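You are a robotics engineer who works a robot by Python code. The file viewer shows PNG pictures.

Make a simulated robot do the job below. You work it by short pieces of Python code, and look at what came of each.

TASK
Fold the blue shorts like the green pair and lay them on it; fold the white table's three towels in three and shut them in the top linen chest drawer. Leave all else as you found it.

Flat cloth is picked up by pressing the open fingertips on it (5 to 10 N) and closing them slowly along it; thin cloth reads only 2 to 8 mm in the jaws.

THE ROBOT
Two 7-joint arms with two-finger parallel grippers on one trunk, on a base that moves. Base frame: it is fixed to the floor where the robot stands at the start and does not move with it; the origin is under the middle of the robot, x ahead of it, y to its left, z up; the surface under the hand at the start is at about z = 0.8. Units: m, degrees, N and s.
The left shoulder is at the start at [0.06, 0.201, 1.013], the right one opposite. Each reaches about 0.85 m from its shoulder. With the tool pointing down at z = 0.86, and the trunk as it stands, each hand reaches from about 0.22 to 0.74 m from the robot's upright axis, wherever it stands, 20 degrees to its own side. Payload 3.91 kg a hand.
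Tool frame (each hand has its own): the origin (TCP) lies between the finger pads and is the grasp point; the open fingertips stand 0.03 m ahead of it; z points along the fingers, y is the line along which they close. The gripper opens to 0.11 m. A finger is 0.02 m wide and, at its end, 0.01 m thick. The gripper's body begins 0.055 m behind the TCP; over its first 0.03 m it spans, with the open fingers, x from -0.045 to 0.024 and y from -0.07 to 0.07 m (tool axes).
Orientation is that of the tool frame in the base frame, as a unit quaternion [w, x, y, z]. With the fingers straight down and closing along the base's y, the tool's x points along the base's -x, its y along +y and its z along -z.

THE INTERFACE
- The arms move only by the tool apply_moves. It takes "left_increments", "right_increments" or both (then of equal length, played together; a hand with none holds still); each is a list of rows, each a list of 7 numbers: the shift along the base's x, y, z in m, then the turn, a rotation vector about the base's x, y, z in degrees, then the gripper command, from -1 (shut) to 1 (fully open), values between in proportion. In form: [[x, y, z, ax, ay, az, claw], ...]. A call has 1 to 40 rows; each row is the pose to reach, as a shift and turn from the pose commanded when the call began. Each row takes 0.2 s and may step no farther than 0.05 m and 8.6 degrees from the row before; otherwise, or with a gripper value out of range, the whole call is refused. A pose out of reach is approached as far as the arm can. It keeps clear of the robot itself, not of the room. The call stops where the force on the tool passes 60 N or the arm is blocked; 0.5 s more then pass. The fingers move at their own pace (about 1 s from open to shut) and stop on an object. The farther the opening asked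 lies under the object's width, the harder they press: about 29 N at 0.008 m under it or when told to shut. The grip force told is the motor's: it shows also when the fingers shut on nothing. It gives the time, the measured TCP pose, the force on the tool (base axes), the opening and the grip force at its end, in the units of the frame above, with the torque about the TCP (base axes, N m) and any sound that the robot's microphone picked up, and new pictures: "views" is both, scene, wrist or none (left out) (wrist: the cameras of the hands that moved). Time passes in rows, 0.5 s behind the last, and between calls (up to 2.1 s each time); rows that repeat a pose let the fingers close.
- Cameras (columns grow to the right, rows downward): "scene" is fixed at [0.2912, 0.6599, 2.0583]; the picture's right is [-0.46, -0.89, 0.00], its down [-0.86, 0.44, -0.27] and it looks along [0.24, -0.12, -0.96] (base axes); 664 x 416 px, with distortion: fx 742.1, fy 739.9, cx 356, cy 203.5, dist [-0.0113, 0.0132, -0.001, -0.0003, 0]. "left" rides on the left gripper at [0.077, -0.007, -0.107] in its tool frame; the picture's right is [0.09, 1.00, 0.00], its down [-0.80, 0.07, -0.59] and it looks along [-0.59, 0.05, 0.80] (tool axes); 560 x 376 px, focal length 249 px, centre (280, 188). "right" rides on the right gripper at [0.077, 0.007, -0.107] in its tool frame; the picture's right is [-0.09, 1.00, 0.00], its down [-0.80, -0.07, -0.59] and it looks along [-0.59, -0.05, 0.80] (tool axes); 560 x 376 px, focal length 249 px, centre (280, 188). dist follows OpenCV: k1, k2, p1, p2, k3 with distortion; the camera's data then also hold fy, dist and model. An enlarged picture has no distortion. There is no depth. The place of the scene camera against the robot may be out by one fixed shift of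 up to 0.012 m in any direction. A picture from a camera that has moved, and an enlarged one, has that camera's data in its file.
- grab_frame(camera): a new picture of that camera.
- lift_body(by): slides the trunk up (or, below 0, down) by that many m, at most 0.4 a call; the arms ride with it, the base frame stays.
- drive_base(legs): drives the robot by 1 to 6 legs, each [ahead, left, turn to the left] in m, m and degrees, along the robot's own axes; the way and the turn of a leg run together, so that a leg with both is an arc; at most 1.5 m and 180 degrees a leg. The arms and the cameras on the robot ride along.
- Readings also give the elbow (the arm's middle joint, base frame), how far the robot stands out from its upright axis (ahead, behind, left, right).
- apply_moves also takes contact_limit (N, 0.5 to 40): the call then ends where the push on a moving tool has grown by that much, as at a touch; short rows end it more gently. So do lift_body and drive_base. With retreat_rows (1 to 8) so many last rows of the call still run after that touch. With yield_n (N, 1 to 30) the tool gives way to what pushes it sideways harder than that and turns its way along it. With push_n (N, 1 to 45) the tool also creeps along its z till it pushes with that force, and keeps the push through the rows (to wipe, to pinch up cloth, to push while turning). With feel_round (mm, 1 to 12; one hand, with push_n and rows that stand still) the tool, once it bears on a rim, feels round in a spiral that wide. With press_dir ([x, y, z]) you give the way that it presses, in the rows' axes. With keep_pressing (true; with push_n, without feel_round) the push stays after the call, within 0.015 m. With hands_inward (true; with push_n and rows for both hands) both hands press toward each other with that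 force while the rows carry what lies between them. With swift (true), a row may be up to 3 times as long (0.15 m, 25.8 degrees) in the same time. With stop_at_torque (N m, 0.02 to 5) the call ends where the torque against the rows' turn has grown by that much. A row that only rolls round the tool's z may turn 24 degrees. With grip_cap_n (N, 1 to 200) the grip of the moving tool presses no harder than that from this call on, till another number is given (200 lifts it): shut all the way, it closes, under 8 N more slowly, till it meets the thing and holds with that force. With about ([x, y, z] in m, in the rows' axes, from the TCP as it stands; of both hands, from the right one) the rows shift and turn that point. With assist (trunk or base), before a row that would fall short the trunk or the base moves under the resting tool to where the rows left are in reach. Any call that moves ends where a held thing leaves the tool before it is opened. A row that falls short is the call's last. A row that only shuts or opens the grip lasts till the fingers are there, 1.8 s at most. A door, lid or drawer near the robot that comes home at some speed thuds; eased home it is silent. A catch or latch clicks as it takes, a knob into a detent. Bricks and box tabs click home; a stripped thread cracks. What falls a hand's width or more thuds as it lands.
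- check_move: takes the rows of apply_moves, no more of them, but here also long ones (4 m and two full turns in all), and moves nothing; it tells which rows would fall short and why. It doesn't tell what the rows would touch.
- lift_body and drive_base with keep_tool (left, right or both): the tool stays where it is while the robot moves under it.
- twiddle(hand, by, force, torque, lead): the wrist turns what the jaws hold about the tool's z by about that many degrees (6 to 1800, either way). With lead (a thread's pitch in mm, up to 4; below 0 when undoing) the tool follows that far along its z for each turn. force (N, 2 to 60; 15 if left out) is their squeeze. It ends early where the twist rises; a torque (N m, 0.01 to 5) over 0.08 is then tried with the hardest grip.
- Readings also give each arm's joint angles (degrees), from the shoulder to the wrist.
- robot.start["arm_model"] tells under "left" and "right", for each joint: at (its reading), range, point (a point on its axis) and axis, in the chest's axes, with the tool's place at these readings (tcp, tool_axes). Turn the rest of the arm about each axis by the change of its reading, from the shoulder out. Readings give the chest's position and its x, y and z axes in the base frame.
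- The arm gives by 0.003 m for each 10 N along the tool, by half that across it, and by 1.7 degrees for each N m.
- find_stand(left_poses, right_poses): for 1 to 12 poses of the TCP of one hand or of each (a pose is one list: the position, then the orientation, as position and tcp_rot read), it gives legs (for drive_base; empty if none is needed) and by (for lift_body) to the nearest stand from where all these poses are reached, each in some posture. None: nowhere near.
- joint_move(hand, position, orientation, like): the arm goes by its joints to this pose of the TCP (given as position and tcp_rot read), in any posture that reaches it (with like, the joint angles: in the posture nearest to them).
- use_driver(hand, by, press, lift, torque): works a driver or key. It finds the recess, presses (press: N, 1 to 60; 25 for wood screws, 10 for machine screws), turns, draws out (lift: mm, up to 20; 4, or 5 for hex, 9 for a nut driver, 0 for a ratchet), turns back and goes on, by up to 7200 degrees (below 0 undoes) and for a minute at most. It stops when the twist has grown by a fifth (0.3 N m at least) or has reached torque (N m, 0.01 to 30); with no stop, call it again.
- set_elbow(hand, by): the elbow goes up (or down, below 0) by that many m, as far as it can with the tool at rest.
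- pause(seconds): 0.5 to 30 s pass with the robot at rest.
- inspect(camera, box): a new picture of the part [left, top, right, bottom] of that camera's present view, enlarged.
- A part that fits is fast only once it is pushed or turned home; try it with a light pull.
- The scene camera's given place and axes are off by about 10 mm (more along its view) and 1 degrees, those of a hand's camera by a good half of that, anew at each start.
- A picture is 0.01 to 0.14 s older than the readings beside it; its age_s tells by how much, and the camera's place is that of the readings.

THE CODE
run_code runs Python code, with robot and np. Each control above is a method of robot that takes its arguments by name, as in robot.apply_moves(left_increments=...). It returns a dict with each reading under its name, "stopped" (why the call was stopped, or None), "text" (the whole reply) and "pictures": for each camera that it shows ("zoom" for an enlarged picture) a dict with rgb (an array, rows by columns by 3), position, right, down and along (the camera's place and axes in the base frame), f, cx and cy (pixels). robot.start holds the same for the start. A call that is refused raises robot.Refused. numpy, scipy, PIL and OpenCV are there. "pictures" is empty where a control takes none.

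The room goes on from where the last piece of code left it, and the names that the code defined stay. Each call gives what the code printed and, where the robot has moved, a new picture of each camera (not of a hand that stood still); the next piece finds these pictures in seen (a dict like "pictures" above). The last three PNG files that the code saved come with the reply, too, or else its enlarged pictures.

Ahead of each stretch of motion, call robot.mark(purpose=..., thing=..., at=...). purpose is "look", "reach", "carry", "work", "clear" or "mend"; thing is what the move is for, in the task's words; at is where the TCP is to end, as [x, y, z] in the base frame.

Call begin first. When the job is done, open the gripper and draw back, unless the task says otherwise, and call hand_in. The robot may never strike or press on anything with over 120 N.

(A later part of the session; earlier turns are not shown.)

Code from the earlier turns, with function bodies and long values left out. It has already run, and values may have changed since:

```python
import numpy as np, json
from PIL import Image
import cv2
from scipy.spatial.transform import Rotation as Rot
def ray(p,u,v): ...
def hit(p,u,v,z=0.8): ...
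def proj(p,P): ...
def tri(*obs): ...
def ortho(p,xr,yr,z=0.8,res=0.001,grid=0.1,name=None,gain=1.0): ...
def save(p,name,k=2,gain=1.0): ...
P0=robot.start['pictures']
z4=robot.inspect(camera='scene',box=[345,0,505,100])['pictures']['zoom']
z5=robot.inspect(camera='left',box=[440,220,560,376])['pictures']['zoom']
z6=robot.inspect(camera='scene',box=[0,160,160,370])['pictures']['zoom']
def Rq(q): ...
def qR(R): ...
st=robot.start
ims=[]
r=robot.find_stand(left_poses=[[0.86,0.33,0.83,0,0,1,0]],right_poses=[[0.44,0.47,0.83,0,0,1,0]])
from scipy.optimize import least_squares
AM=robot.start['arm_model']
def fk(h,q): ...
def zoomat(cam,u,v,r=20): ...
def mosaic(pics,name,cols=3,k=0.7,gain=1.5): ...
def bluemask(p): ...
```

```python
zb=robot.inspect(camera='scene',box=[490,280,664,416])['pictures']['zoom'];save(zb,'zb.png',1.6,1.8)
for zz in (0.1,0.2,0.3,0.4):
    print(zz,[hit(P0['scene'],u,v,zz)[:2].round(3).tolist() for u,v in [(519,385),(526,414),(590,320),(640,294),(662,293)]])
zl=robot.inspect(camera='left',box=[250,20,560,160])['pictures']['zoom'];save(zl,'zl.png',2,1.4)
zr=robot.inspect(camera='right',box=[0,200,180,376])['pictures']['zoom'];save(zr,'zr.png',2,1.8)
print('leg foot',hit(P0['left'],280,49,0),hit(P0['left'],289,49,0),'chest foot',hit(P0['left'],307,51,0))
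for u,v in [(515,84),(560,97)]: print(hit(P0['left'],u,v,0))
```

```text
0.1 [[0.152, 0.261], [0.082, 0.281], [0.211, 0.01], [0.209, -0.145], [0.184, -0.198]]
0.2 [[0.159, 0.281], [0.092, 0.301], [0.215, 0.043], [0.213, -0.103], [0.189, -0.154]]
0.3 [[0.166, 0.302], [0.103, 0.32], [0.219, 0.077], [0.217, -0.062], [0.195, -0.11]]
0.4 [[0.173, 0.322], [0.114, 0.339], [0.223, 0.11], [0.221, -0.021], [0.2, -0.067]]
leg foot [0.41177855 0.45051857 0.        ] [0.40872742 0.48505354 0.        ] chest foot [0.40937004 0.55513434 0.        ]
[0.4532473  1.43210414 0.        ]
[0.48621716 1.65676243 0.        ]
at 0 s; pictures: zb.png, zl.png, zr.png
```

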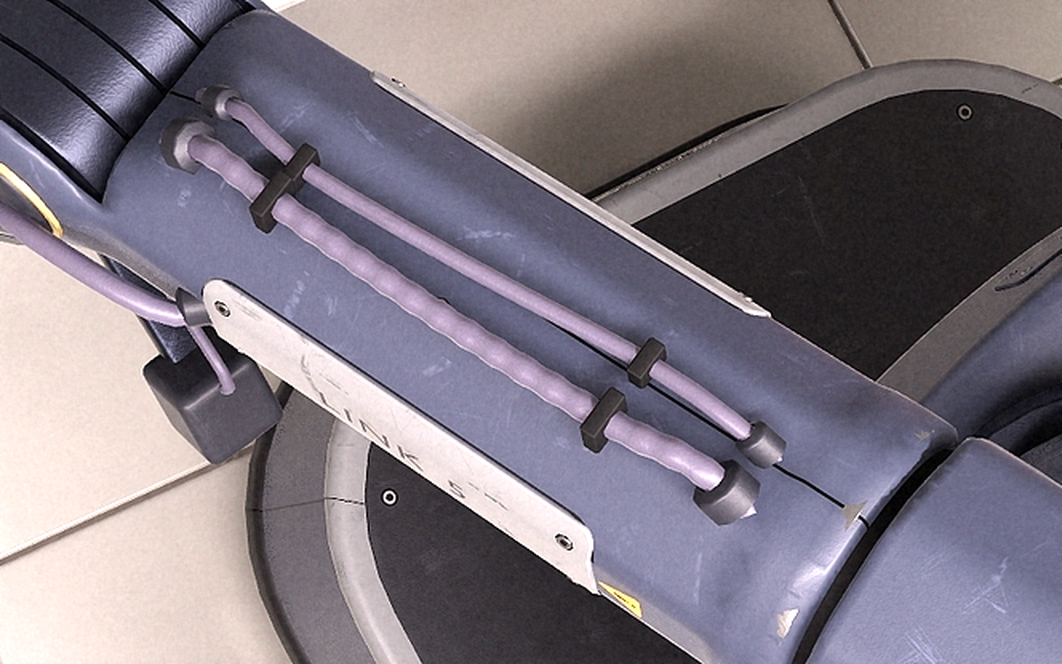

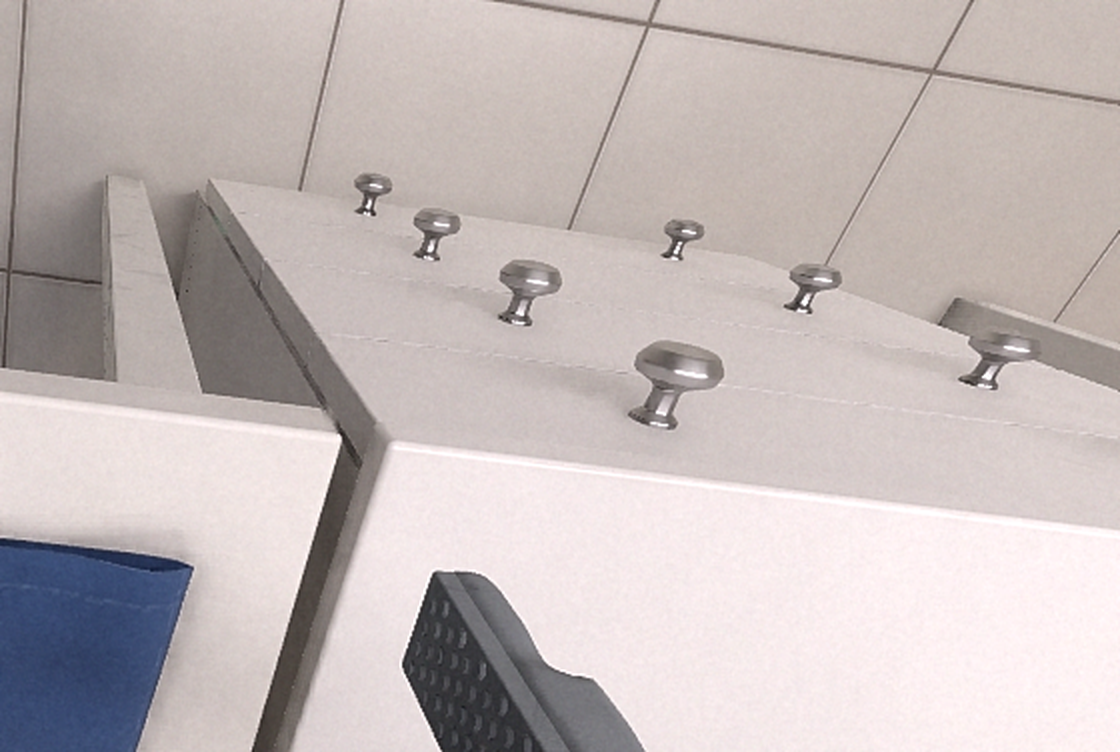

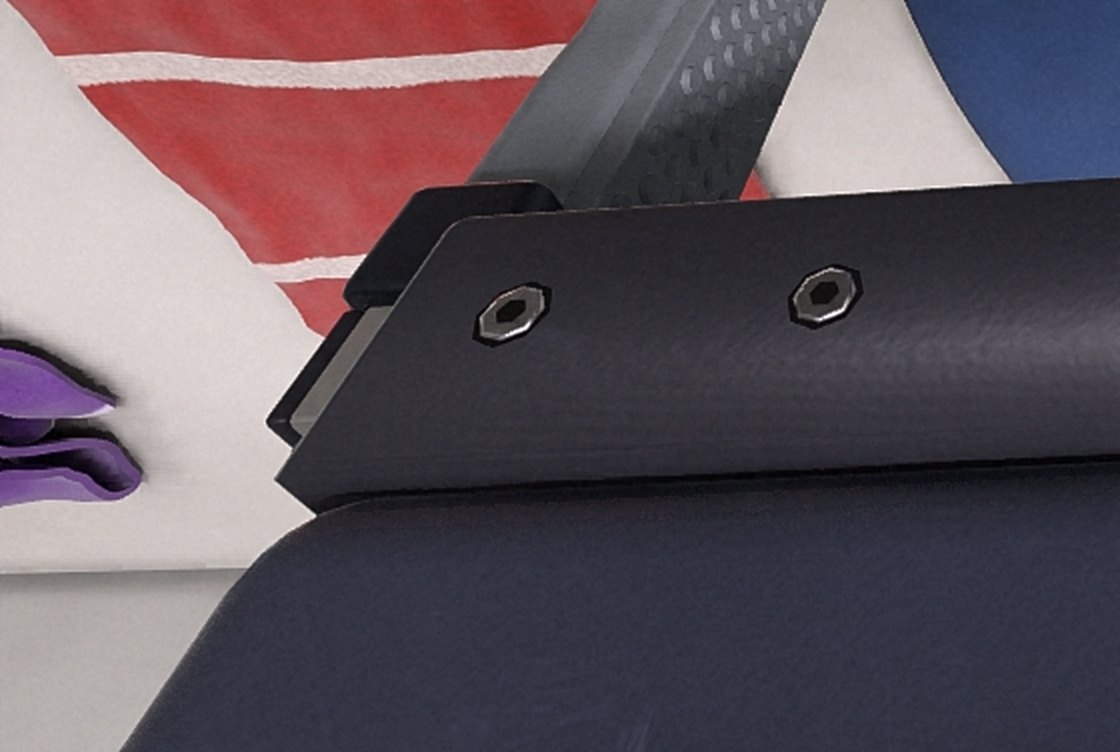

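```python
from scipy.spatial.transform import Slerp
from scipy.interpolate import PchipInterpolator
R0=Rot.from_quat([0,1,0,0])
def ori(yaw=0,tilt=0,lean=0):
    # yaw about z, tilt: fingers point ahead, lean: fingers point to the left
    return Rot.from_euler('z',yaw,degrees=True)*Rot.from_euler('x',lean,degrees=True)*Rot.from_euler('y',-tilt,degrees=True)*R0
def tcp(tip,R): return np.array(tip,float)-R.apply([0,0,0.03])
S=dict(robot.start); G={'left':1.0,'right':1.0}
def upd(r,show=True):
    for k,v in r.items():
        if k not in('pictures','text'): S[k]=v
    if show: brief(r)
    return r
def pose(h): return np.array(S[h+'_position'],float),Rq(S[h+'_tcp_rot'])
def tip(h):
    p,R=pose(h);return p+R.apply([0,0,0.03])
def brief(r):
    print('t',S['clock'],'stopped',r.get('stopped'),'base',S['robot x, y, heading'],'chest z',S['chest position'][2])
    for h in('left','right'):
        print(' ',h,'tip',tip(h).round(4),'z',pose(h)[1].apply([0,0,1]).round(2),'F',S[h+'_wrist_force'],'w',S[h+'_width'],'g',S[h+'_gripper_force'],'el',S[h+'_elbow'])
    for l in r['text'].split('\n'):
        if not l.split(':')[0] in S and l.strip(): print('  >',l)
def gw(w): return float(np.clip(w/0.055-1,-1,1))
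def row(h,p,R,g):
    p0,Rs=pose(h);return [*map(float,np.array(p)-p0),*map(float,(R*Rs.inv()).as_rotvec(degrees=True)),float(g)]
def emu(p,R,b,dz=0):
    bn=S['robot x, y, heading'];Q=Rot.from_euler('z',bn[2]-b[2],degrees=True)
    return Q.apply(np.array(p)-[b[0],b[1],dz])+[bn[0],bn[1],0],Q*R
def chk(L=None,Rr=None,b=None,dz=0):
    kw={}
    for h,W in(('left',L),('right',Rr)):
        if W is None: continue
        rows=[]
        for t,R in W:
            p=tcp(t,R)
            if b is not None:p,R=emu(p,R,b,dz)
            rows.append(row(h,p,R,G[h]))
        kw[h+'_increments']=rows
    r=robot.check_move(**kw);return r['text']
for b in[(0.10,0.25,0),(0.10,0.32,0),(0.12,0.3,0)]:
  for tl in(20,30):
    print(b,tl,chk([((0.46,0.45,0.9),ori(-5)),((0.46,0.45,0.8),ori(-5))],[((0.84,0.32,0.9),ori(0,tl)),((0.84,0.32,0.8),ori(0,tl))],b))
for b in[(0.10,-0.05,0),(0.10,-0.15,0),(0.10,-0.2,20),(0.10,-0.3,25)]:
  for tl,ln in((30,0),(30,25)):
    print(b,tl,ln,chk([((0.43,-0.08,0.9),ori(0,0,ln)),((0.43,-0.08,0.81),ori(0,0,ln))],[((0.825,0,0.9),ori(0,tl,ln)),((0.825,0,0.81),ori(0,tl,ln))],b))
```

```text
(0.1, 0.25, 0) 20 right hand would fall short: row 1, 2 (row 1: joint 4 at its end (1 is at the shoulder); short by 0.022 m and 1.0 degrees; no clear posture reaches the last pose from here; it does with the base 0.1 m ahead and 0.0 to the left; it does with the tool turned by [20.0, -21.0, 7.0] degrees about the base axes; with assist the robot looks for a place from which the rows are in reach)
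(0.1, 0.25, 0) 30 every row is in reach
(0.1, 0.32, 0) 20 every row is in reach
(0.1, 0.32, 0) 30 every row is in reach
(0.12, 0.3, 0) 20 every row is in reach
(0.12, 0.3, 0) 30 every row is in reach
(0.1, -0.05, 0) 30 0 left hand would fall short: row 1 (row 1: the arm would meet the other arm; short by 0.048 m and 0.0 degrees; another posture of the arm reaches the last pose; with assist the robot looks for a place from which the rows are in reach)
(0.1, -0.05, 0) 30 25 left hand would fall short: row 1 (row 1: the arm would meet the other arm; short by 0.029 m and 1.0 degrees; another posture of the arm reaches the last pose; with assist the robot looks for a place from which the rows are in reach)
(0.1, -0.15, 0) 30 0 left hand would fall short: row 1 (row 1: the arm would meet the other arm; short by 0.021 m and 0.0 degrees; another posture of the arm reaches the last pose; with assist the robot looks for a place from which the rows are in reach)
right hand would fall short: row 1 (row 1: the arm is stretched; short by 0.01 m and 1.0 degrees; another posture of the arm reaches the last pose; with assist the robot looks for a place from which the rows are in reach)
(0.1, -0.15, 0) 30 25 left hand would fall short: row 1 (row 1: the arm would meet the other arm; short by 0.031 m and 2.0 degrees; another posture of the arm reaches the last pose; with assist the robot looks for a place from which the rows are in reach)
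(0.1, -0.2, 20) 30 0 every row is in reach
(0.1, -0.2, 20) 30 25 every row is in reach
(0.1, -0.3, 25) 30 0 right hand would fall short: row 1, 2 (row 1: joint 4 at its end (1 is at the shoulder); short by 0.012 m and 1.0 degrees; no clear posture reaches the last pose from here; it does with the base 0.1 m ahead and 0.0 to the left; it does with the tool turned by [24.0, -11.0, 15.0] degrees about the base axes; with assist the robot looks for a place from which the rows are in reach)
(0.1, -0.3, 25) 30 25 every row is in reach
at 0 s; pictures: scene
```

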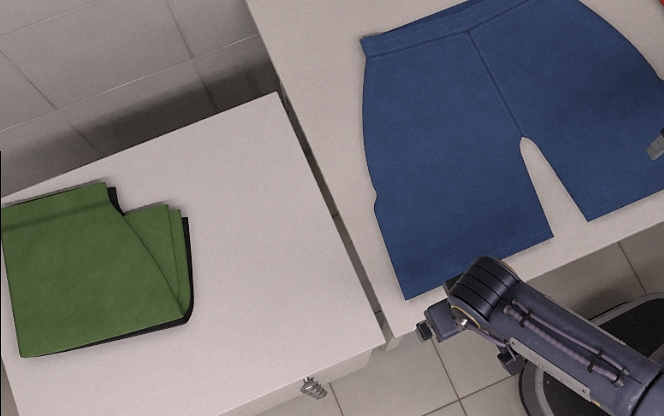

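```python
def sh(t): return ' | '.join(l[:170] for l in t.split('\n'))
for b in[(0.09,0.10,22),(0.09,0.14,22),(0.09,0.18,22)]:
  for tl in(25,32):
    print(b,tl,sh(chk([((0.46,0.45,0.9),ori(-5)),((0.46,0.45,0.8),ori(-5))],[((0.84,0.32,0.9),ori(0,tl)),((0.84,0.32,0.8),ori(0,tl))],b)))
for b in[(0.09,-0.10,22),(0.09,-0.14,22),(0.09,-0.18,22)]:
  for tn,tl,ln in((0,25,0),(0,25,25),(15,25,25),(15,25,35)):
    print(b,tn,tl,ln,sh(chk([((0.43,0.05,0.97),ori(0,tn,ln/2)),((0.43,-0.08,0.9),ori(0,tn,ln)),((0.43,-0.08,0.81),ori(0,tn,ln)),((0.43,-0.14,0.84),ori(0,tn,ln))],[((0.825,0.05,0.92),ori(0,tl,ln/2)),((0.825,0,0.9),ori(0,tl,ln)),((0.825,0,0.81),ori(0,tl,ln)),((0.825,-0.06,0.84),ori(0,tl,ln))],b)))
```

```text
(0.09, 0.1, 22) 25 every row is in reach
(0.09, 0.1, 22) 32 every row is in reach
(0.09, 0.14, 22) 25 every row is in reach
(0.09, 0.14, 22) 32 every row is in reach
(0.09, 0.18, 22) 25 every row is in reach
(0.09, 0.18, 22) 32 every row is in reach
(0.09, -0.1, 22) 0 25 0 left hand would fall short: row 2 (row 2: the arm would meet the other arm; short by 0.045 m and 0.0 degrees; another posture of the arm reaches the last pose; with assis
(0.09, -0.1, 22) 0 25 25 left hand would fall short: row 2 (row 2: the arm would meet the other arm; short by 0.037 m and 3.0 degrees; another posture of the arm reaches the last pose; with assis
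(0.09, -0.1, 22) 15 25 25 left hand would fall short: row 2, 3 (row 2: the arm would meet the other arm; short by 0.036 m and 3.0 degrees; another posture of the arm reaches the last pose; with as
(0.09, -0.1, 22) 15 25 35 left hand would fall short: row 3 (row 3: the arm would meet the other arm; short by 0.087 m and 0.0 degrees; another posture of the arm reaches the last pose; with assis | right hand would fall short: row 4 (row 4: the arm would meet the other arm; short by 0.046 m and 0.0 degrees; another posture of the arm reaches the last pose; with assi
(0.09, -0.14, 22) 0 25 0 left hand would fall short: row 2, 3 (row 2: the arm would meet the other arm; short by 0.012 m and 0.0 degrees; another posture of the arm reaches the last pose; with as
(0.09, -0.14, 22) 0 25 25 every row is in reach
(0.09, -0.14, 22) 15 25 25 left hand would fall short: row 4 (row 4: the arm would meet the other arm; short by 0.014 m and 0.0 degrees; another posture of the arm reaches the last pose; with assis
(0.09, -0.14, 22) 15 25 35 left hand would fall short: row 2, 4 (row 2: the arm would meet the other arm; short by 0.007 m and 1.0 degrees; another posture of the arm reaches the last pose; with as
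(0.09, -0.18, 22) 0 25 0 every row is in reach
(0.09, -0.18, 22) 0 25 25 every row is in reach
(0.09, -0.18, 22) 15 25 25 every row is in reach
(0.09, -0.18, 22) 15 25 35 every row is in reach
at 0 s; pictures: scene
```

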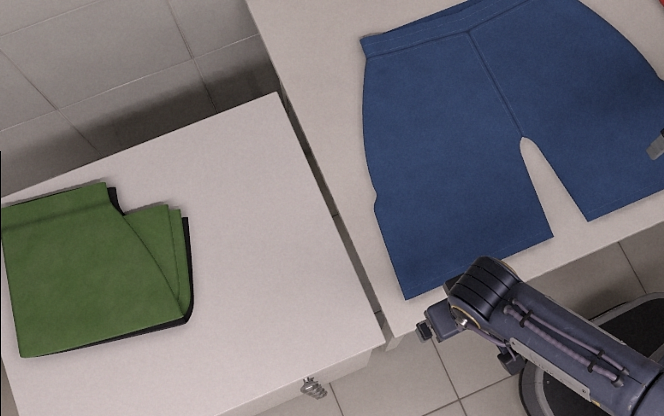

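```python
def leg_to(x,y,hd):
    b=S['robot x, y, heading'];th=np.radians(hd-b[2]);a=np.radians(b[2])+th/2
    d=np.array([x-b[0],y-b[1]]);k=1 if abs(th)<1e-4 else (th/2)/np.sin(th/2)
    return [float(k*(np.cos(a)*d[0]+np.sin(a)*d[1])),float(k*(-np.sin(a)*d[0]+np.cos(a)*d[1])),float(hd-b[2])]
robot.mark(purpose='reach',thing='blue shorts',at=[0.84,0.32,0.83])
r=upd(robot.drive_base(legs=[leg_to(0.09,0.09,22)],keep_tool='left'))
print(r['text'])
print({k:v for k,v in r['pictures']['scene'].items() if k!='rgb'})
```

```text
t 3.8 stopped None base [0.0931, 0.0876, 22.0] chest z 1.0126
  left tip [0.3532 0.4457 0.9518] z [-0.  0. -1.] F [-0.3, 0.2, -0.2] w 0.11 g 0.0 el [0.073, 0.427, 1.325]
  right tip [0.5022 0.2572 0.9799] z [-0. -0. -1.] F [0.1, -0.3, 0.0] w 0.11 g 0.0 el [0.334, 0.014, 1.318]
clock: 3.8
left_position: [0.3533, 0.4457, 0.9818]
left_tcp_rot: [-0.001, 0.0, 1.0, 0.0]
left_wrist_force: [-0.3, 0.2, -0.2]
left_moment: [-0.03, -0.04, 0.0]
left_width: 0.11
left_gripper_force: 0.0
left_joint angles: [6.3, 8.6, 13.1, 112.3, -24.5, 64.0, -3.5]
left_elbow: [0.073, 0.427, 1.325]
right_position: [0.5022, 0.2573, 1.0099]
right_tcp_rot: [-0.001, -0.19, 0.982, -0.001]
right_wrist_force: [0.1, -0.3, 0.0]
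right_moment: [0.04, 0.02, 0.0]
right_width: 0.11
right_gripper_force: 0.0
right_joint angles: [-46.1, 36.2, -17.9, 84.9, -7.2, 70.8, 33.6]
right_elbow: [0.334, 0.014, 1.318]
trunk travel left (down, up): [-0.457, 0.133]
robot x, y, heading: [0.0931, 0.0876, 22.0]
stands out: [0.5, 0.29, 0.39, 0.3]
chest position: [0.0912, 0.0895, 1.0126]
chest axes: [[0.928, 0.3725, -0.0015], [-0.3725, 0.928, -0.0007], [0.0012, 0.0012, 1.0]]
{'position': array([0.2912, 0.6599, 2.0583]), 'right': array([-0.4559, -0.89  ,  0.    ]), 'down': array([-0.8576,  0.4393, -0.2674]), 'along': array([ 0.238 , -0.1219, -0.9636]), 'f': 742.1, 'cx': 356.0, 'cy': 203.5, 'fy': 739.9, 'dist': array([-0.0113,  0.0132, -0.001 , -0.0003,  0.    ]), 'model': 'radial', 'age_s': 0.048}
at 4 s; pictures: scene, right
```

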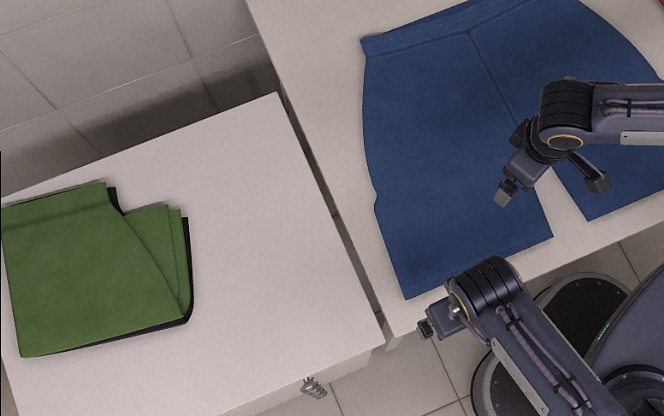

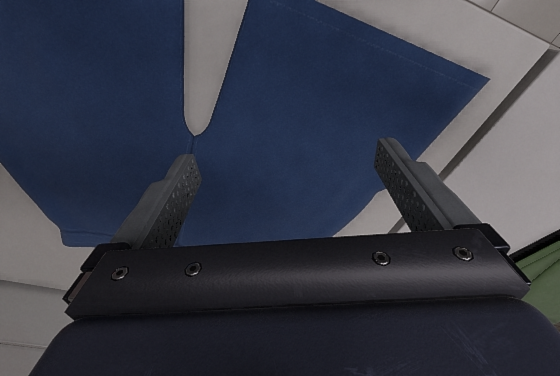

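```python
P1=dict(seen);S1=dict(S)
def plan(L=None,Rr=None,v=0.04,w=7.0,ease=True,n=None,hold=0):
    H={h:W for h,W in(('left',L),('right',Rr)) if W is not None}
    K={}
    for h,W in H.items():
        p,R=pose(h);g=G[h];ks=[(tip(h),R,g)]
        for wp in W:
            t=np.array(wp[0],float) if wp[0] is not None else ks[-1][0]
            Rw=wp[1] if len(wp)>1 and wp[1] is not None else ks[-1][1]
            gg=wp[2] if len(wp)>2 and wp[2] is not None else ks[-1][2]
            ks.append((t,Rw,gg))
        K[h]=ks
    m=len(next(iter(K.values())))
    seg=[max(max(np.linalg.norm(tcp(*ks[i+1][:2])-tcp(*ks[i][:2]))/v,np.degrees((ks[i+1][1]*ks[i][1].inv()).magnitude())/w,abs(ks[i+1][2]-ks[i][2])/0.5,0.3) for ks in K.values()) for i in range(m-1)]
    s=np.r_[0,np.cumsum(seg)]
    N=n or int(np.ceil(s[-1]))+(2 if ease else 0)
    while True:
        wt=np.ones(N)
        if ease and N>=3:
            wt[0]=0.45;wt[-1]=0.35
            if N>=6: wt[1]=0.85;wt[-2]=0.75
        u=np.cumsum(wt)/wt.sum()*s[-1];u[-1]=s[-1]
        out={};ok=True
        for h,ks in K.items():
            T=PchipInterpolator(s,np.array([k[0] for k in ks]))(u)
            Rs=Slerp(s,Rot.concatenate([k[1] for k in ks]))(u)
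            gs=np.interp(u,s,[k[2] for k in ks])
            rows=[row(h,tcp(T[i],Rs[i]),Rs[i],gs[i]) for i in range(N)]
            A=np.vstack([np.zeros(7),rows])
            dp=np.linalg.norm(np.diff(A[:,:3],axis=0),axis=1).max()
            RR=Rot.from_rotvec(A[:,3:6],degrees=True);da=np.degrees((RR[1:]*RR[:-1].inv()).magnitude()).max()
            if dp>0.049 or da>8.4: ok=False
            out[h+'_increments']=rows+[rows[-1]]*hold
        if ok: return out
        N+=1
def go(L=None,Rr=None,v=0.04,w=7.0,ease=True,n=None,hold=0,check=True,show=True,**kw):
    rows=plan(L,Rr,v,w,ease,n,hold)
    if check:
        t=robot.check_move(**rows)['text']
        if 'every row is in reach' not in t:
            raise RuntimeError('NOT MOVED: '+t)
    r=robot.apply_moves(**rows,**kw)
    for k,x in rows.items(): G[k.split('_')[0]]=x[-1][6]
    return upd(r,show)
robot.mark(purpose='reach',thing='blue shorts',at=[0.83,0.32,0.88])
r=go([((0.455,0.448,0.86),ori(-6),gw(0.06))],[((0.83,0.315,0.86),ori(0,25),gw(0.06))],views='both')
P2=r['pictures'];S2=dict(S)
```

```text
t 7.7 stopped None base [0.093, 0.0876, 22.0] chest z 1.0126
  left tip [0.4547 0.4471 0.8611] z [-0. -0. -1.] F [-0.3, -0.3, -0.2] w 0.0612 g 0.0 el [0.198, 0.466, 1.277]
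  right tip [0.8292 0.3142 0.8613] z [ 0.42  0.   -0.91] F [-0.4, 1.3, -0.1] w 0.0589 g 0.1 el [0.477, 0.127, 1.097]
at 8 s; pictures: scene, right, left
```

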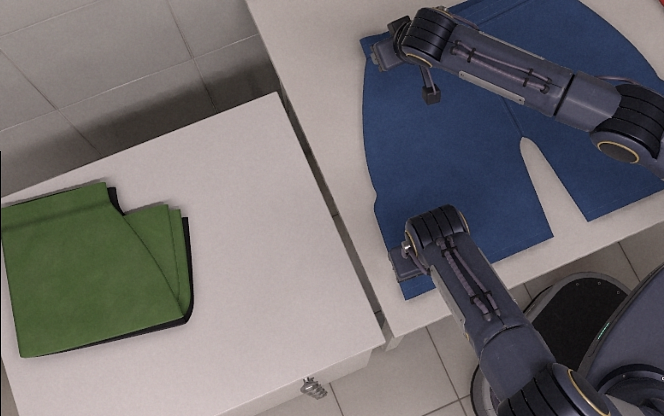

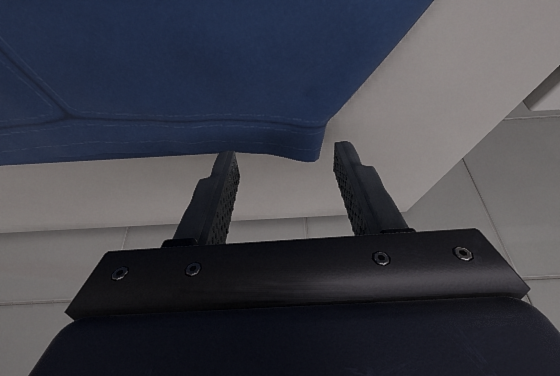

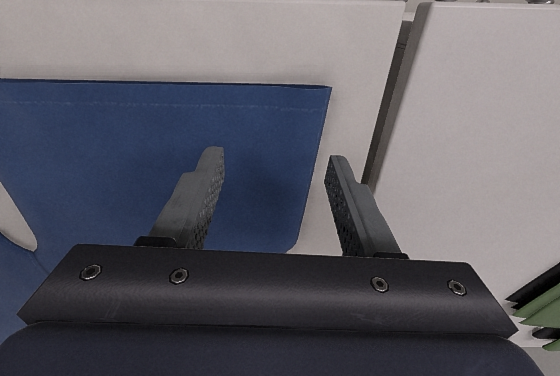

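```python
PICS={'s':('scene',P0['scene'],None),'l0':('left',P0['left'],None),'r0':('right',P0['right'],None),'r1':('right',P1['right'],None),'l2':('left',P2['left'],None),'r2':('right',P2['right'],None)}
OBS={'A':{'s':(405.3,299.5),'l0':(303,157),'r1':(489,78),'l2':(332,87)},
'B':{'s':(553.5,236.5),'l0':(67,129.5),'r0':(465,35.5)},
'C':{'s':(588,221.5),'l0':(3.5,121.5),'r0':(401,39.5)},
'K':{'s':(523,136),'r1':(195,136),'l2':(35,251)},
'W':{'s':(359.5,39),'r2':(319,161)},
'WB':{'s':(366.5,58),'r2':(327,122)},
'J':{'s':(468.7,31.3),'r2':(72,117)},
'T':{'s':(394.5,336),'l0':(344,120),'r1':(550,42)},
'CF':{'s':(277,92),'r2':(524,103)}}
def crops(lst,name,r=12,k=8,cols=6,gain=1.6):
    t=[]
    for lab,p,(u,v) in lst:
        M=np.array([[k,0,-(u-r)*k],[0,k,-(v-r)*k]],float)
        a=cv2.warpAffine(np.ascontiguousarray(p['rgb']),M,(2*r*k,2*r*k),flags=cv2.INTER_CUBIC)
        a=np.clip(a*gain,0,255).astype(np.uint8);cv2.drawMarker(a,(r*k,r*k),(255,0,0),0,10,1);cv2.putText(a,lab,(3,14),0,0.5,(255,255,0),1);t.append(a)
    while len(t)%cols:t.append(np.zeros_like(t[0]))
    Image.fromarray(np.vstack([np.hstack(t[i:i+cols]) for i in range(0,len(t),cols)])).save(name)
crops([(n+' '+k,PICS[k][1],uv) for n,o in OBS.items() for k,uv in o.items()],'c.png',gain=1.3)
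FT={'l0':[(180.5,145),(185,172),(370.5,159),(362.3,183)],'r0':[(193.5,154.5),(201.5,181),(378.5,139),(374.5,164)],'l2':[(223,148),(224.5,174),(329.5,156),(324.5,181)],'r2':[(234.5,151),(239.5,177),(335.5,143),(334,168)]}
crops([(k,PICS[k][1],uv) for k,o in FT.items() for uv in o],'c2.png',cols=4,gain=2)
```

```text
at 8 s; pictures: c.png, c2.png
```

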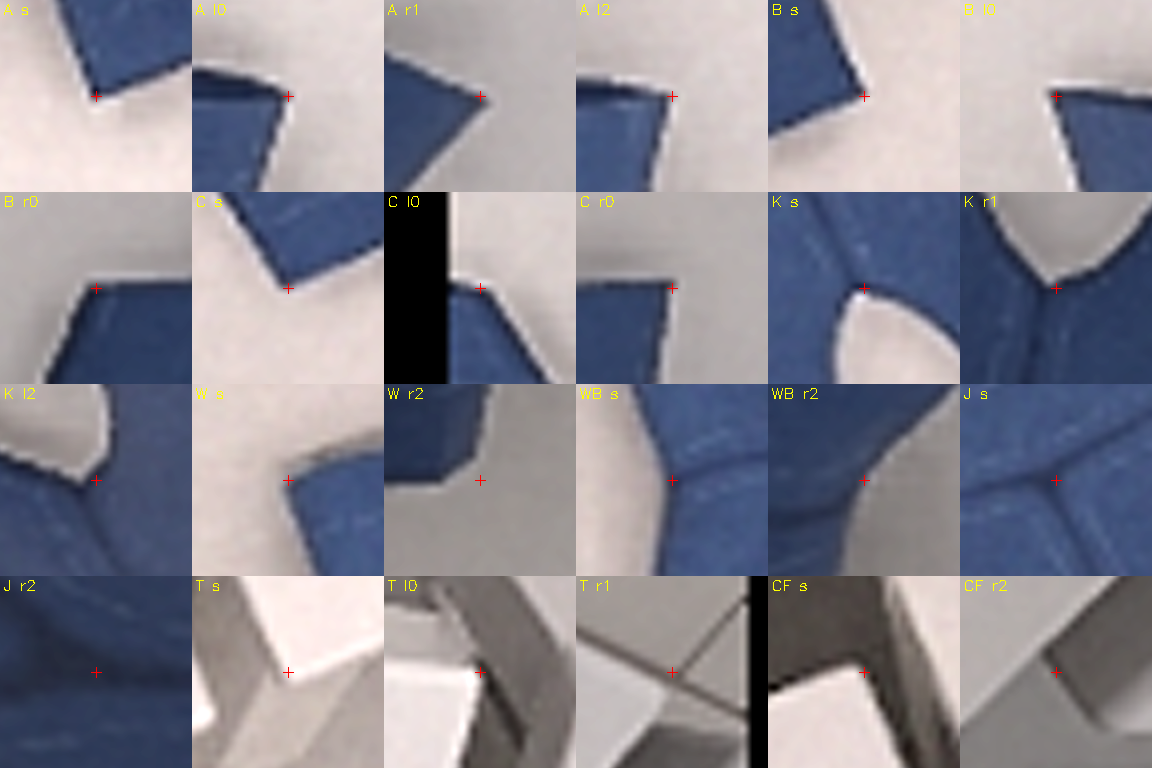

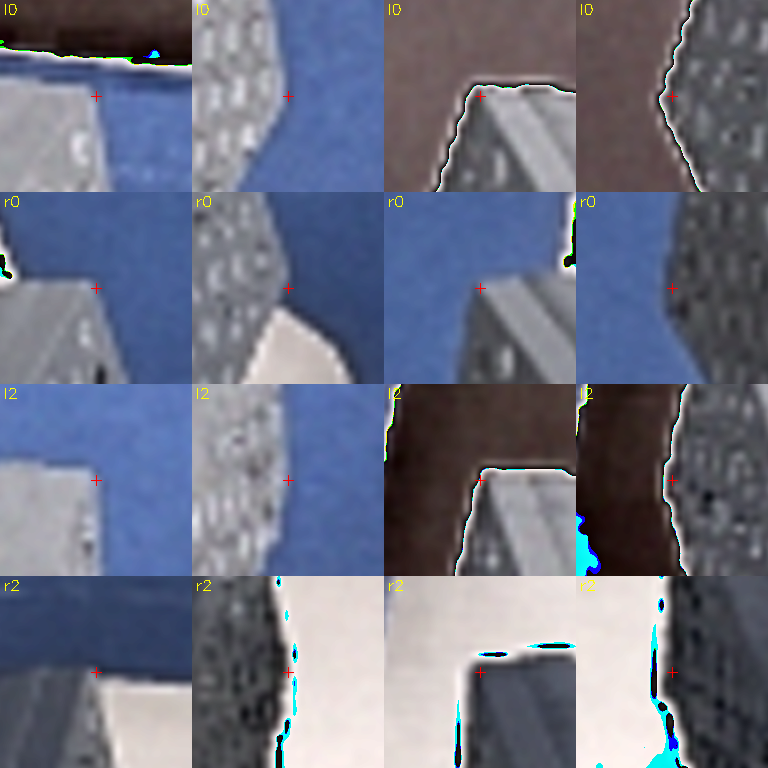

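```python
OBS={'A':{'s':(405.3,299.7),'l0':(303,156.5),'r1':(490,78.7),'l2':(331.7,86.5)},
'B':{'s':(553.5,236.5),'l0':(66,128.7),'r0':(463.8,34.8)},
'C':{'s':(588,221.5),'l0':(4.7,121.3),'r0':(401.3,38.5)},
'K':{'s':(522.3,136),'r1':(194.2,135.7),'l2':(33.5,251.3)},
'W':{'s':(359.2,39),'r2':(319,158)},
'WB':{'s':(366.5,58),'r2':(325.5,125)},
'J':{'s':(467.5,31.3),'r2':(67,117)},
'T':{'s':(394.3,337.5),'l0':(344,119.5),'r1':(549.5,44)},
'CF':{'s':(276.5,90.5),'r2':(530,109)}}
FT={'l0':[(180.5,144),(185,172),(369.7,157.6),(361.2,183)],'r0':[(193.2,153.7),(201.8,181),(378,138),(373.5,166)],'l2':[(223,146.5),(224.5,174),(329.5,154.5),(323.5,181)],'r2':[(234.5,151),(239.5,178),(334,141),(332.5,170)]}
FW={'l0':(robot.start,'left'),'r0':(robot.start,'right'),'l2':(S2,'left'),'r2':(S2,'right')}
CAL={c:np.zeros(6) for c in('scene','left','right')}
def fix(p,c,cal=None):
    x=(CAL[c] if cal is None else cal);B=np.array([p['right'],p['down'],p['along']]).T
    B2=B@Rot.from_rotvec(x[3:]).as_matrix();q=dict(p)
    q['position']=np.array(p['position'])+B@x[:3];q['right'],q['down'],q['along']=B2.T;return q
ZP={n:(0.803,0.003) for n in OBS};ZP['T']=(0.799,0.002);ZP['CF']=(0.8,0.02);ZP['W']=(0.81,0.006);ZP['WB']=(0.808,0.005);ZP['J']=(0.808,0.004)
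def BA():
    names=list(OBS);X0=[]
    for n in names:
        k,uv=next(iter(OBS[n].items()));X0.append(hit(PICS[k][1],*uv,ZP[n][0]))
    def res(x):
        cal={c:x[6*i:6*i+6] for i,c in enumerate(('scene','left','right'))};dz,fz,fx=x[18:21];X=x[21:].reshape(-1,3);r=[]
        for c,sc in(('scene',1),('left',0.6),('right',0.6)): r+=list(cal[c][:3]/(0.007*sc))+list(cal[c][3:]/np.radians(0.7*sc))
        r+=[dz/DZS,fz/0.003,fx/0.001]
        F={k:fix(v[1],v[0],cal[v[0]]) for k,v in PICS.items()}
        for n,P in zip(names,X):
            r.append((P[2]-ZP[n][0]-dz)/ZP[n][1])
            for k,uv in OBS[n].items(): r+=list((proj(F[k],P)-uv)/(0.7 if k=='s' else 1.2))
        for k,o in FT.items():
            St,h=FW[k];p=np.array(St[h+'_position']);R=Rq(St[h+'_tcp_rot']);w=St[h+'_width']/2
            for (sx,sy),uv in zip([(1,-1),(-1,-1),(1,1),(-1,1)],o):
                r+=list((proj(F[k],p+R.apply([sx*(0.01+fx),sy*w,0.03+fz]))-uv)/1.5)
        return np.array(r)
    s=least_squares(res,np.r_[np.zeros(21),np.ravel(X0)],loss='soft_l1',x_scale=0.01)
    for i,c in enumerate(('scene','left','right')):
        CAL[c]=s.x[6*i:6*i+6];print(c,(CAL[c][:3]*1000).round(1),np.degrees(CAL[c][3:]).round(2))
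    print('dz,fz,fx',s.x[18:21].round(4),'rms',np.sqrt(np.mean(s.fun**2)).round(2),np.abs(s.fun).max().round(1))
    PT={n:P for n,P in zip(names,s.x[21:].reshape(-1,3))}
    for n in PT:print(n,PT[n].round(4))
    return PT
DZS=0.01
PT=BA()
SC=fix(P0['scene'],'scene')
ortho(SC,(0.3,1.0),(-0.2,0.6),z=0.804,res=0.0008,grid=0.05,name='o.png',gain=1.3)
```

```text
scene [ 1.1 -2.9  3.1] [ 0.66  0.21 -1.49]
left [ 1.7 -3.6  4.8] [0.08 0.22 0.4 ]
right [-3.4 -0.6 -0.1] [0.1  0.04 0.3 ]
dz,fz,fx [ 0.0009 -0.0034 -0.0004] rms 0.44 2.1
A [0.4256 0.4872 0.8061]
B [0.4128 0.2026 0.8035]
C [0.4097 0.1355 0.8042]
K [0.5999 0.1609 0.8037]
W [0.8977 0.3447 0.8156]
WB [0.8589 0.3484 0.8106]
J [0.8278 0.1521 0.8087]
T [0.3772 0.5302 0.7982]
CF [0.8743 0.5251 0.7998]
at 8 s; pictures: o.png
```

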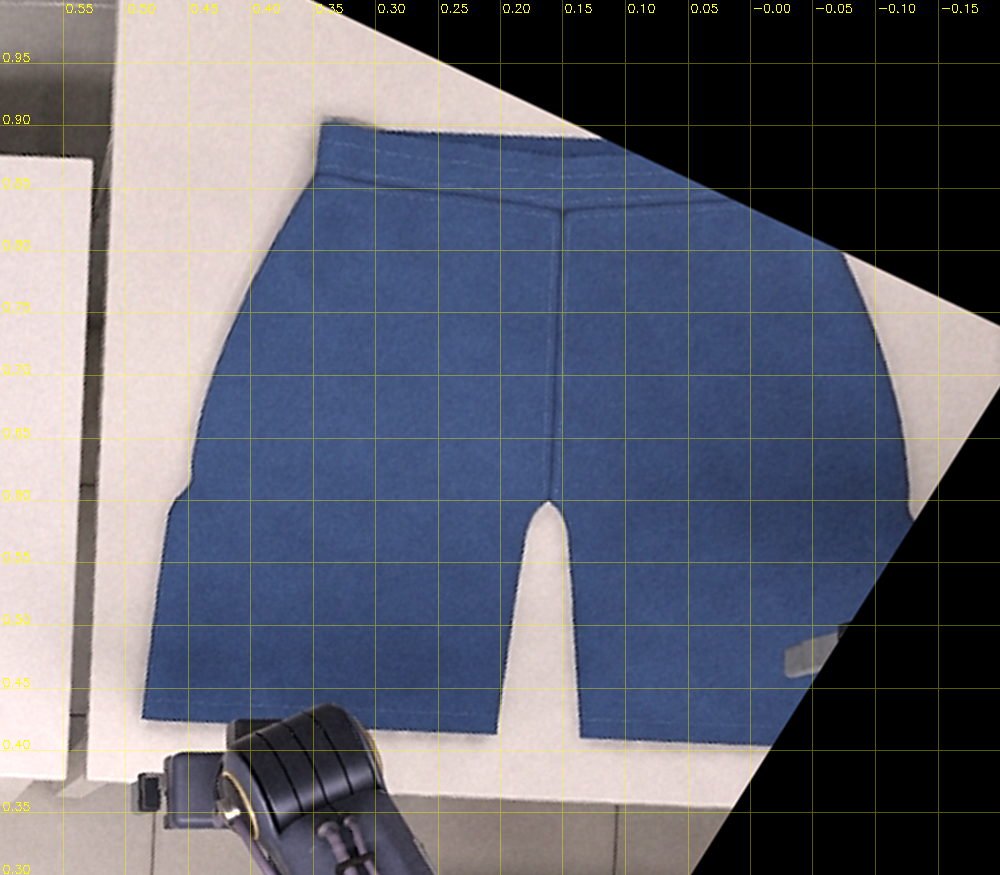

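```python
robot.mark(purpose='reach',thing='blue shorts',at=[0.458,0.445,0.83])
r=go([((0.458,0.445,0.815),ori(-4),gw(0.06))],[((0.848,0.320,0.819),ori(0,25),gw(0.06))],v=0.025,show=False)
rows=[[0,0,0,0,0,0,gw(0.06)]]*8
r=upd(robot.apply_moves(left_increments=rows,right_increments=rows,push_n=7,press_dir=[0,0,-1],views='both'))
print(r['text'])
```

```text
Traceback (most recent call last):
  File "code14", line 3, in <module>
    r=go([((0.458,0.445,0.815),ori(-4),gw(0.06))],[((0.848,0.320,0.819),ori(0,25),gw(0.06))],v=0.025,show=False)
  File "code11", line 42, in go
    raise RuntimeError('NOT MOVED: '+t)
RuntimeError: NOT MOVED: right hand would fall short: row 3, 4 (row 3: joint 4 at its end (1 is at the shoulder); short by 0.009 m and 0.0 degrees; no clear posture reaches the last pose from here; it does with the base 0.1 m ahead and 0.0 to the left; it does with the tool turned by [19.0, -21.0, 9.0] degrees about the base axes; with assist the robot looks for a place from which the rows are in reach)
at 8 s; pictures: scene
```

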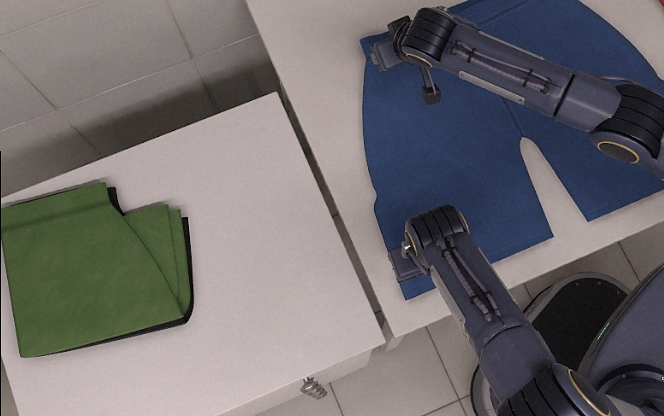

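```python
RF=ori(10,32)
print(chk(None,[((0.845,0.320,0.819),RF),((0.845,0.320,0.795),RF)]))
robot.mark(purpose='reach',thing='blue shorts',at=[0.458,0.445,0.83])
r=go([((0.458,0.445,0.815),ori(-4),gw(0.06))],[((0.845,0.320,0.820),RF,gw(0.06))],v=0.025,show=False)
rows=[[0,0,0,0,0,0,gw(0.06)]]*8
r=upd(robot.apply_moves(left_increments=rows,right_increments=rows,push_n=7,press_dir=[0,0,-1],views='both'))
print(r['text'])
```

```text
every row is in reach
t 11.6 stopped None base [0.093, 0.0875, 22.0] chest z 1.0127
  left tip [0.4578 0.4446 0.8021] z [ 0. -0. -1.] F [-0.6, -0.5, 7.4] w 0.0601 g 0.1 el [0.232, 0.472, 1.253]
  right tip [0.8451 0.3196 0.8078] z [ 0.53  0.09 -0.84] F [-2.4, 0.6, 7.5] w 0.0589 g 0.1 el [0.475, 0.128, 1.101]
clock: 11.6
left_position: [0.4577, 0.4447, 0.8321]
left_tcp_rot: [0.002, 0.033, 0.999, -0.002]
left_wrist_force: [-0.6, -0.5, 7.4]
left_mean force: [-0.48, -0.26, 3.6]
left_moment: [-0.15, -0.02, 0.0]
left_width: 0.0601
left_gripper_force: 0.1
left_joint angles: [3.6, 39.5, 7.7, 101.3, -35.5, 46.1, 3.1]
left_elbow: [0.232, 0.472, 1.253]
right_position: [0.8293, 0.3169, 0.8331]
right_tcp_rot: [0.278, -0.083, 0.957, 0.023]
right_wrist_force: [-2.4, 0.6, 7.5]
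right_mean force: [-1.13, 1.17, 4.07]
right_moment: [-0.28, -0.11, -0.13]
right_width: 0.0589
right_gripper_force: 0.1
right_joint angles: [-20.9, 81.4, -26.2, 33.0, -12.2, 44.1, 35.3]
right_elbow: [0.475, 0.128, 1.101]
left joints allow a turn about the tool's z of: [190.0, -240.0]
right joints allow a turn about the tool's z of: [150.0, -220.0]
trunk travel left (down, up): [-0.457, 0.133]
robot x, y, heading: [0.093, 0.0875, 22.0]
stands out: [0.8, 0.29, 0.37, 0.29]
chest position: [0.0913, 0.0893, 1.0127]
chest axes: [[0.9281, 0.3723, -0.0015], [-0.3723, 0.9281, -0.0005], [0.0012, 0.0011, 1.0]]
at 12 s; pictures: scene, right, left
```

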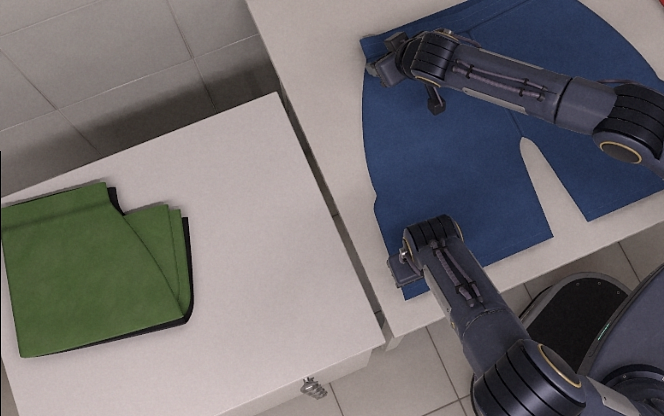

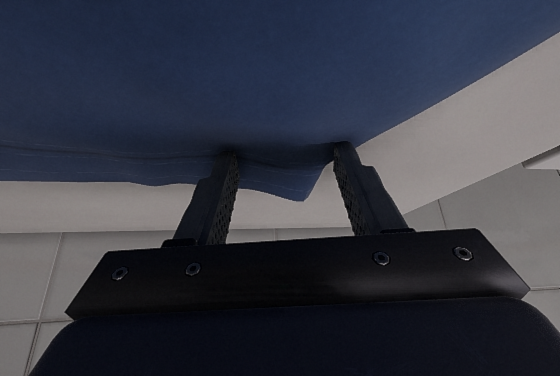

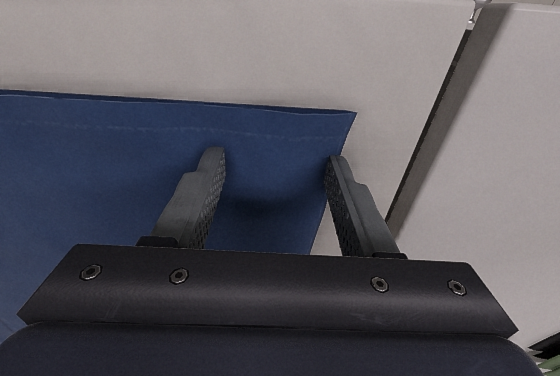

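```python
def pinch(hs,w0,shift=None,push=7,step=0.006,pre=0,**kw):
    # shift: dict hand -> vector covered while closing
    ws=list(np.arange(w0-step,0.011,-step))+[0,0,0,0]
    ws=[w0]*pre+ws
    out={}
    for h in hs:
        sv=np.array(shift[h],float) if shift and h in shift else np.zeros(3);rows=[]
        prev=w0
        for w in ws:
            f=np.clip((w0-max(prev,0.005))/(w0-0.005),0,1);prev=w
            rows.append([*map(float,sv*f),0,0,0,gw(w)])
        out[h+'_increments']=rows;G[h]=-1
    return upd(robot.apply_moves(**out,push_n=push,press_dir=[0,0,-1],**kw))
robot.mark(purpose='work',thing='blue shorts',at=[0.456,0.42,0.832])
r=pinch(['left','right'],0.06,{h:-0.026*pose(h)[1].apply([0,1,0])*[1,1,0] for h in('left','right')},views='both')
```

```text
t 14.7 stopped None base [0.093, 0.0876, 22.0] chest z 1.0126
  left tip [0.4571 0.4192 0.8034] z [ 0.01  0.   -1.  ] F [0.9, 0.7, 7.0] w 0.0062 g 22.9 el [0.236, 0.46, 1.259]
  right tip [0.849  0.2958 0.8085] z [ 0.53  0.1  -0.85] F [-2.5, 3.3, 7.3] w 0.0047 g 29.4 el [0.478, 0.115, 1.12]
at 15 s; pictures: scene, right, left
```

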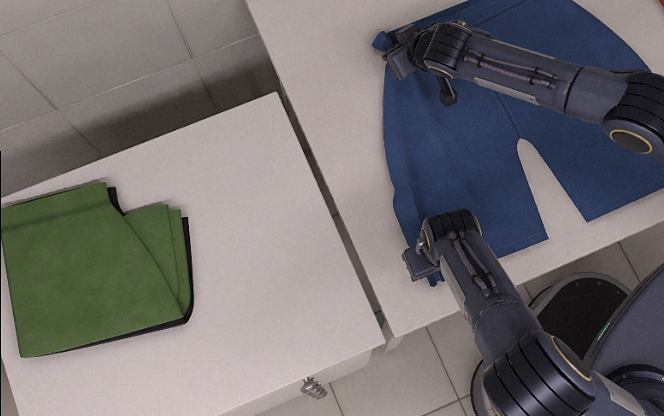

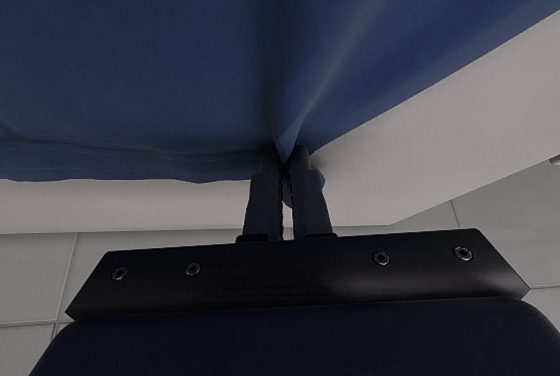

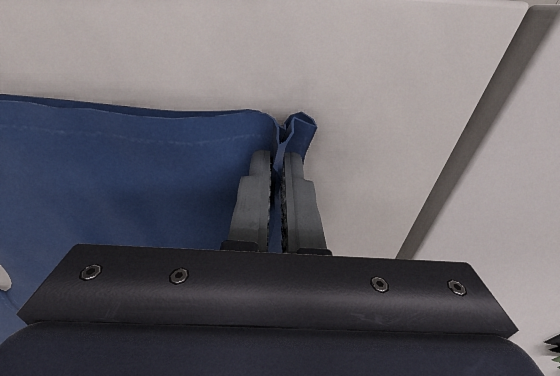

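```python
robot.mark(purpose='work',thing='blue shorts',at=[0.468,0.30,1.03])
r=go([((0.460,0.395,0.89),ori(-3,0,2)),((0.468,0.30,1.0),ori(-2,0,10))],[((0.845,0.289,0.84),ori(8,31,2)),((0.838,0.270,0.875),ori(3,28,10))],v=0.03,views='both')
```

```text
t 17.8 stopped None base [0.093, 0.0875, 22.0] chest z 1.0126
  left tip [0.4672 0.3003 0.9961] z [-0.01  0.17 -0.98] F [-0.1, -0.3, -0.8] w 0.0039 g 29.5 el [0.194, 0.385, 1.315]
  right tip [0.8382 0.2685 0.87  ] z [ 0.46  0.17 -0.87] F [-0.5, 1.3, -0.5] w 0.0047 g 28.9 el [0.474, 0.076, 1.177]
at 18 s; pictures: scene, right, left
```

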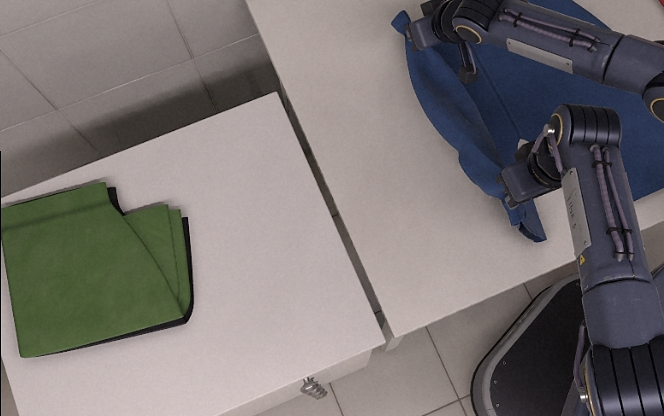

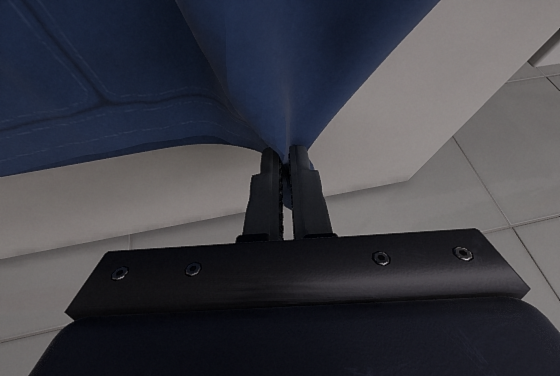

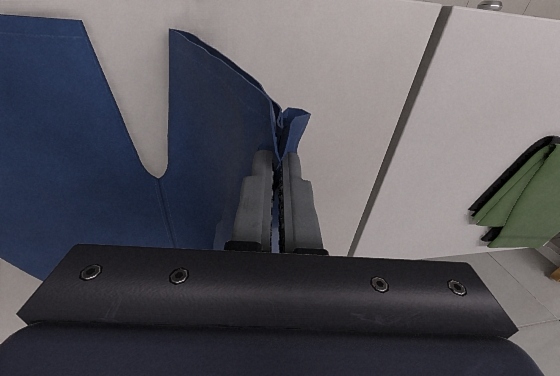

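```python
robot.mark(purpose='work',thing='blue shorts',at=[0.457,0.05,1.025])
r=upd(robot.drive_base(legs=[leg_to(0.083,-0.163,22)]))
```

```text
t 20.5 stopped None base [0.0817, -0.1638, 22.0] chest z 1.0126
  left tip [0.4567 0.0512 0.9965] z [-0.    0.17 -0.98] F [0.0, -0.2, -1.1] w 0.0039 g 29.2 el [0.184, 0.137, 1.315]
  right tip [0.8284 0.0186 0.8702] z [ 0.46  0.17 -0.87] F [-0.7, 1.4, -0.3] w 0.0047 g 29.2 el [0.464, -0.173, 1.176]
at 21 s; pictures: scene, right, left
```

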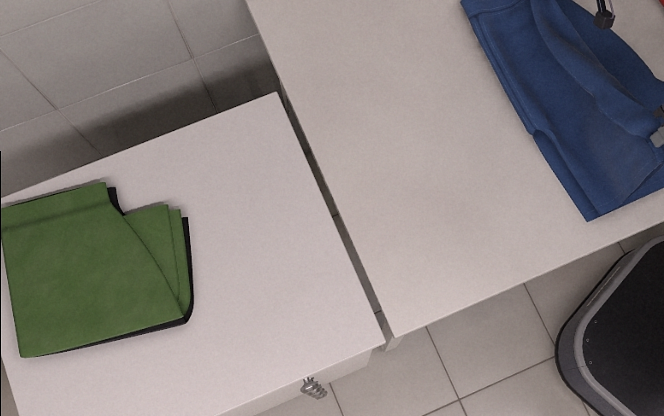

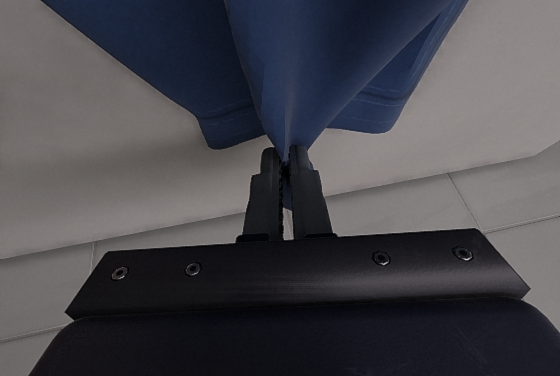

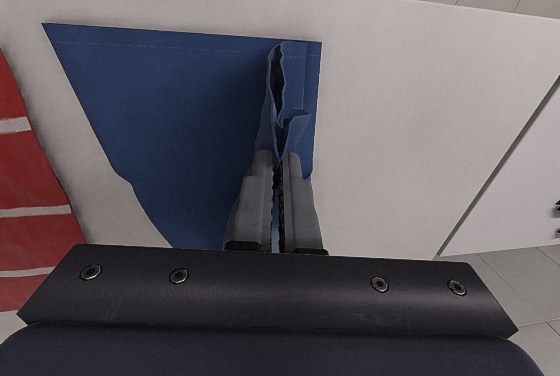

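```python
def snap(c): return fix(robot.grab_frame(camera=c)['pictures'][c],c)
def zoom(c,box): return fix(robot.inspect(camera=c,box=box)['pictures']['zoom'],c)
a=zoom('scene',[440,0,664,240]);save(a,'a.png',2,1.5)
b=zoom('left',[200,20,380,180]);save(b,'b.png',2,1.6)
L=fix(seen['left'],'left');Rr=fix(seen['right'],'right')
print([hit(L,u,v,0.804).round(3) for u,v in[(43,23),(322,42),(280,42),(133,186)]])
print([hit(Rr,u,v,0.81).round(3) for u,v in[(210,147),(198,118),(388,131)]])
```

```text
[array([ 0.404, -0.145,  0.804]), array([0.411, 0.137, 0.804]), array([0.413, 0.087, 0.804]), array([ 0.599, -0.119,  0.804])]
[array([ 0.88 , -0.037,  0.81 ]), array([ 0.843, -0.036,  0.81 ]), array([0.909, 0.143, 0.81 ])]
at 21 s; pictures: a.png, b.png
```

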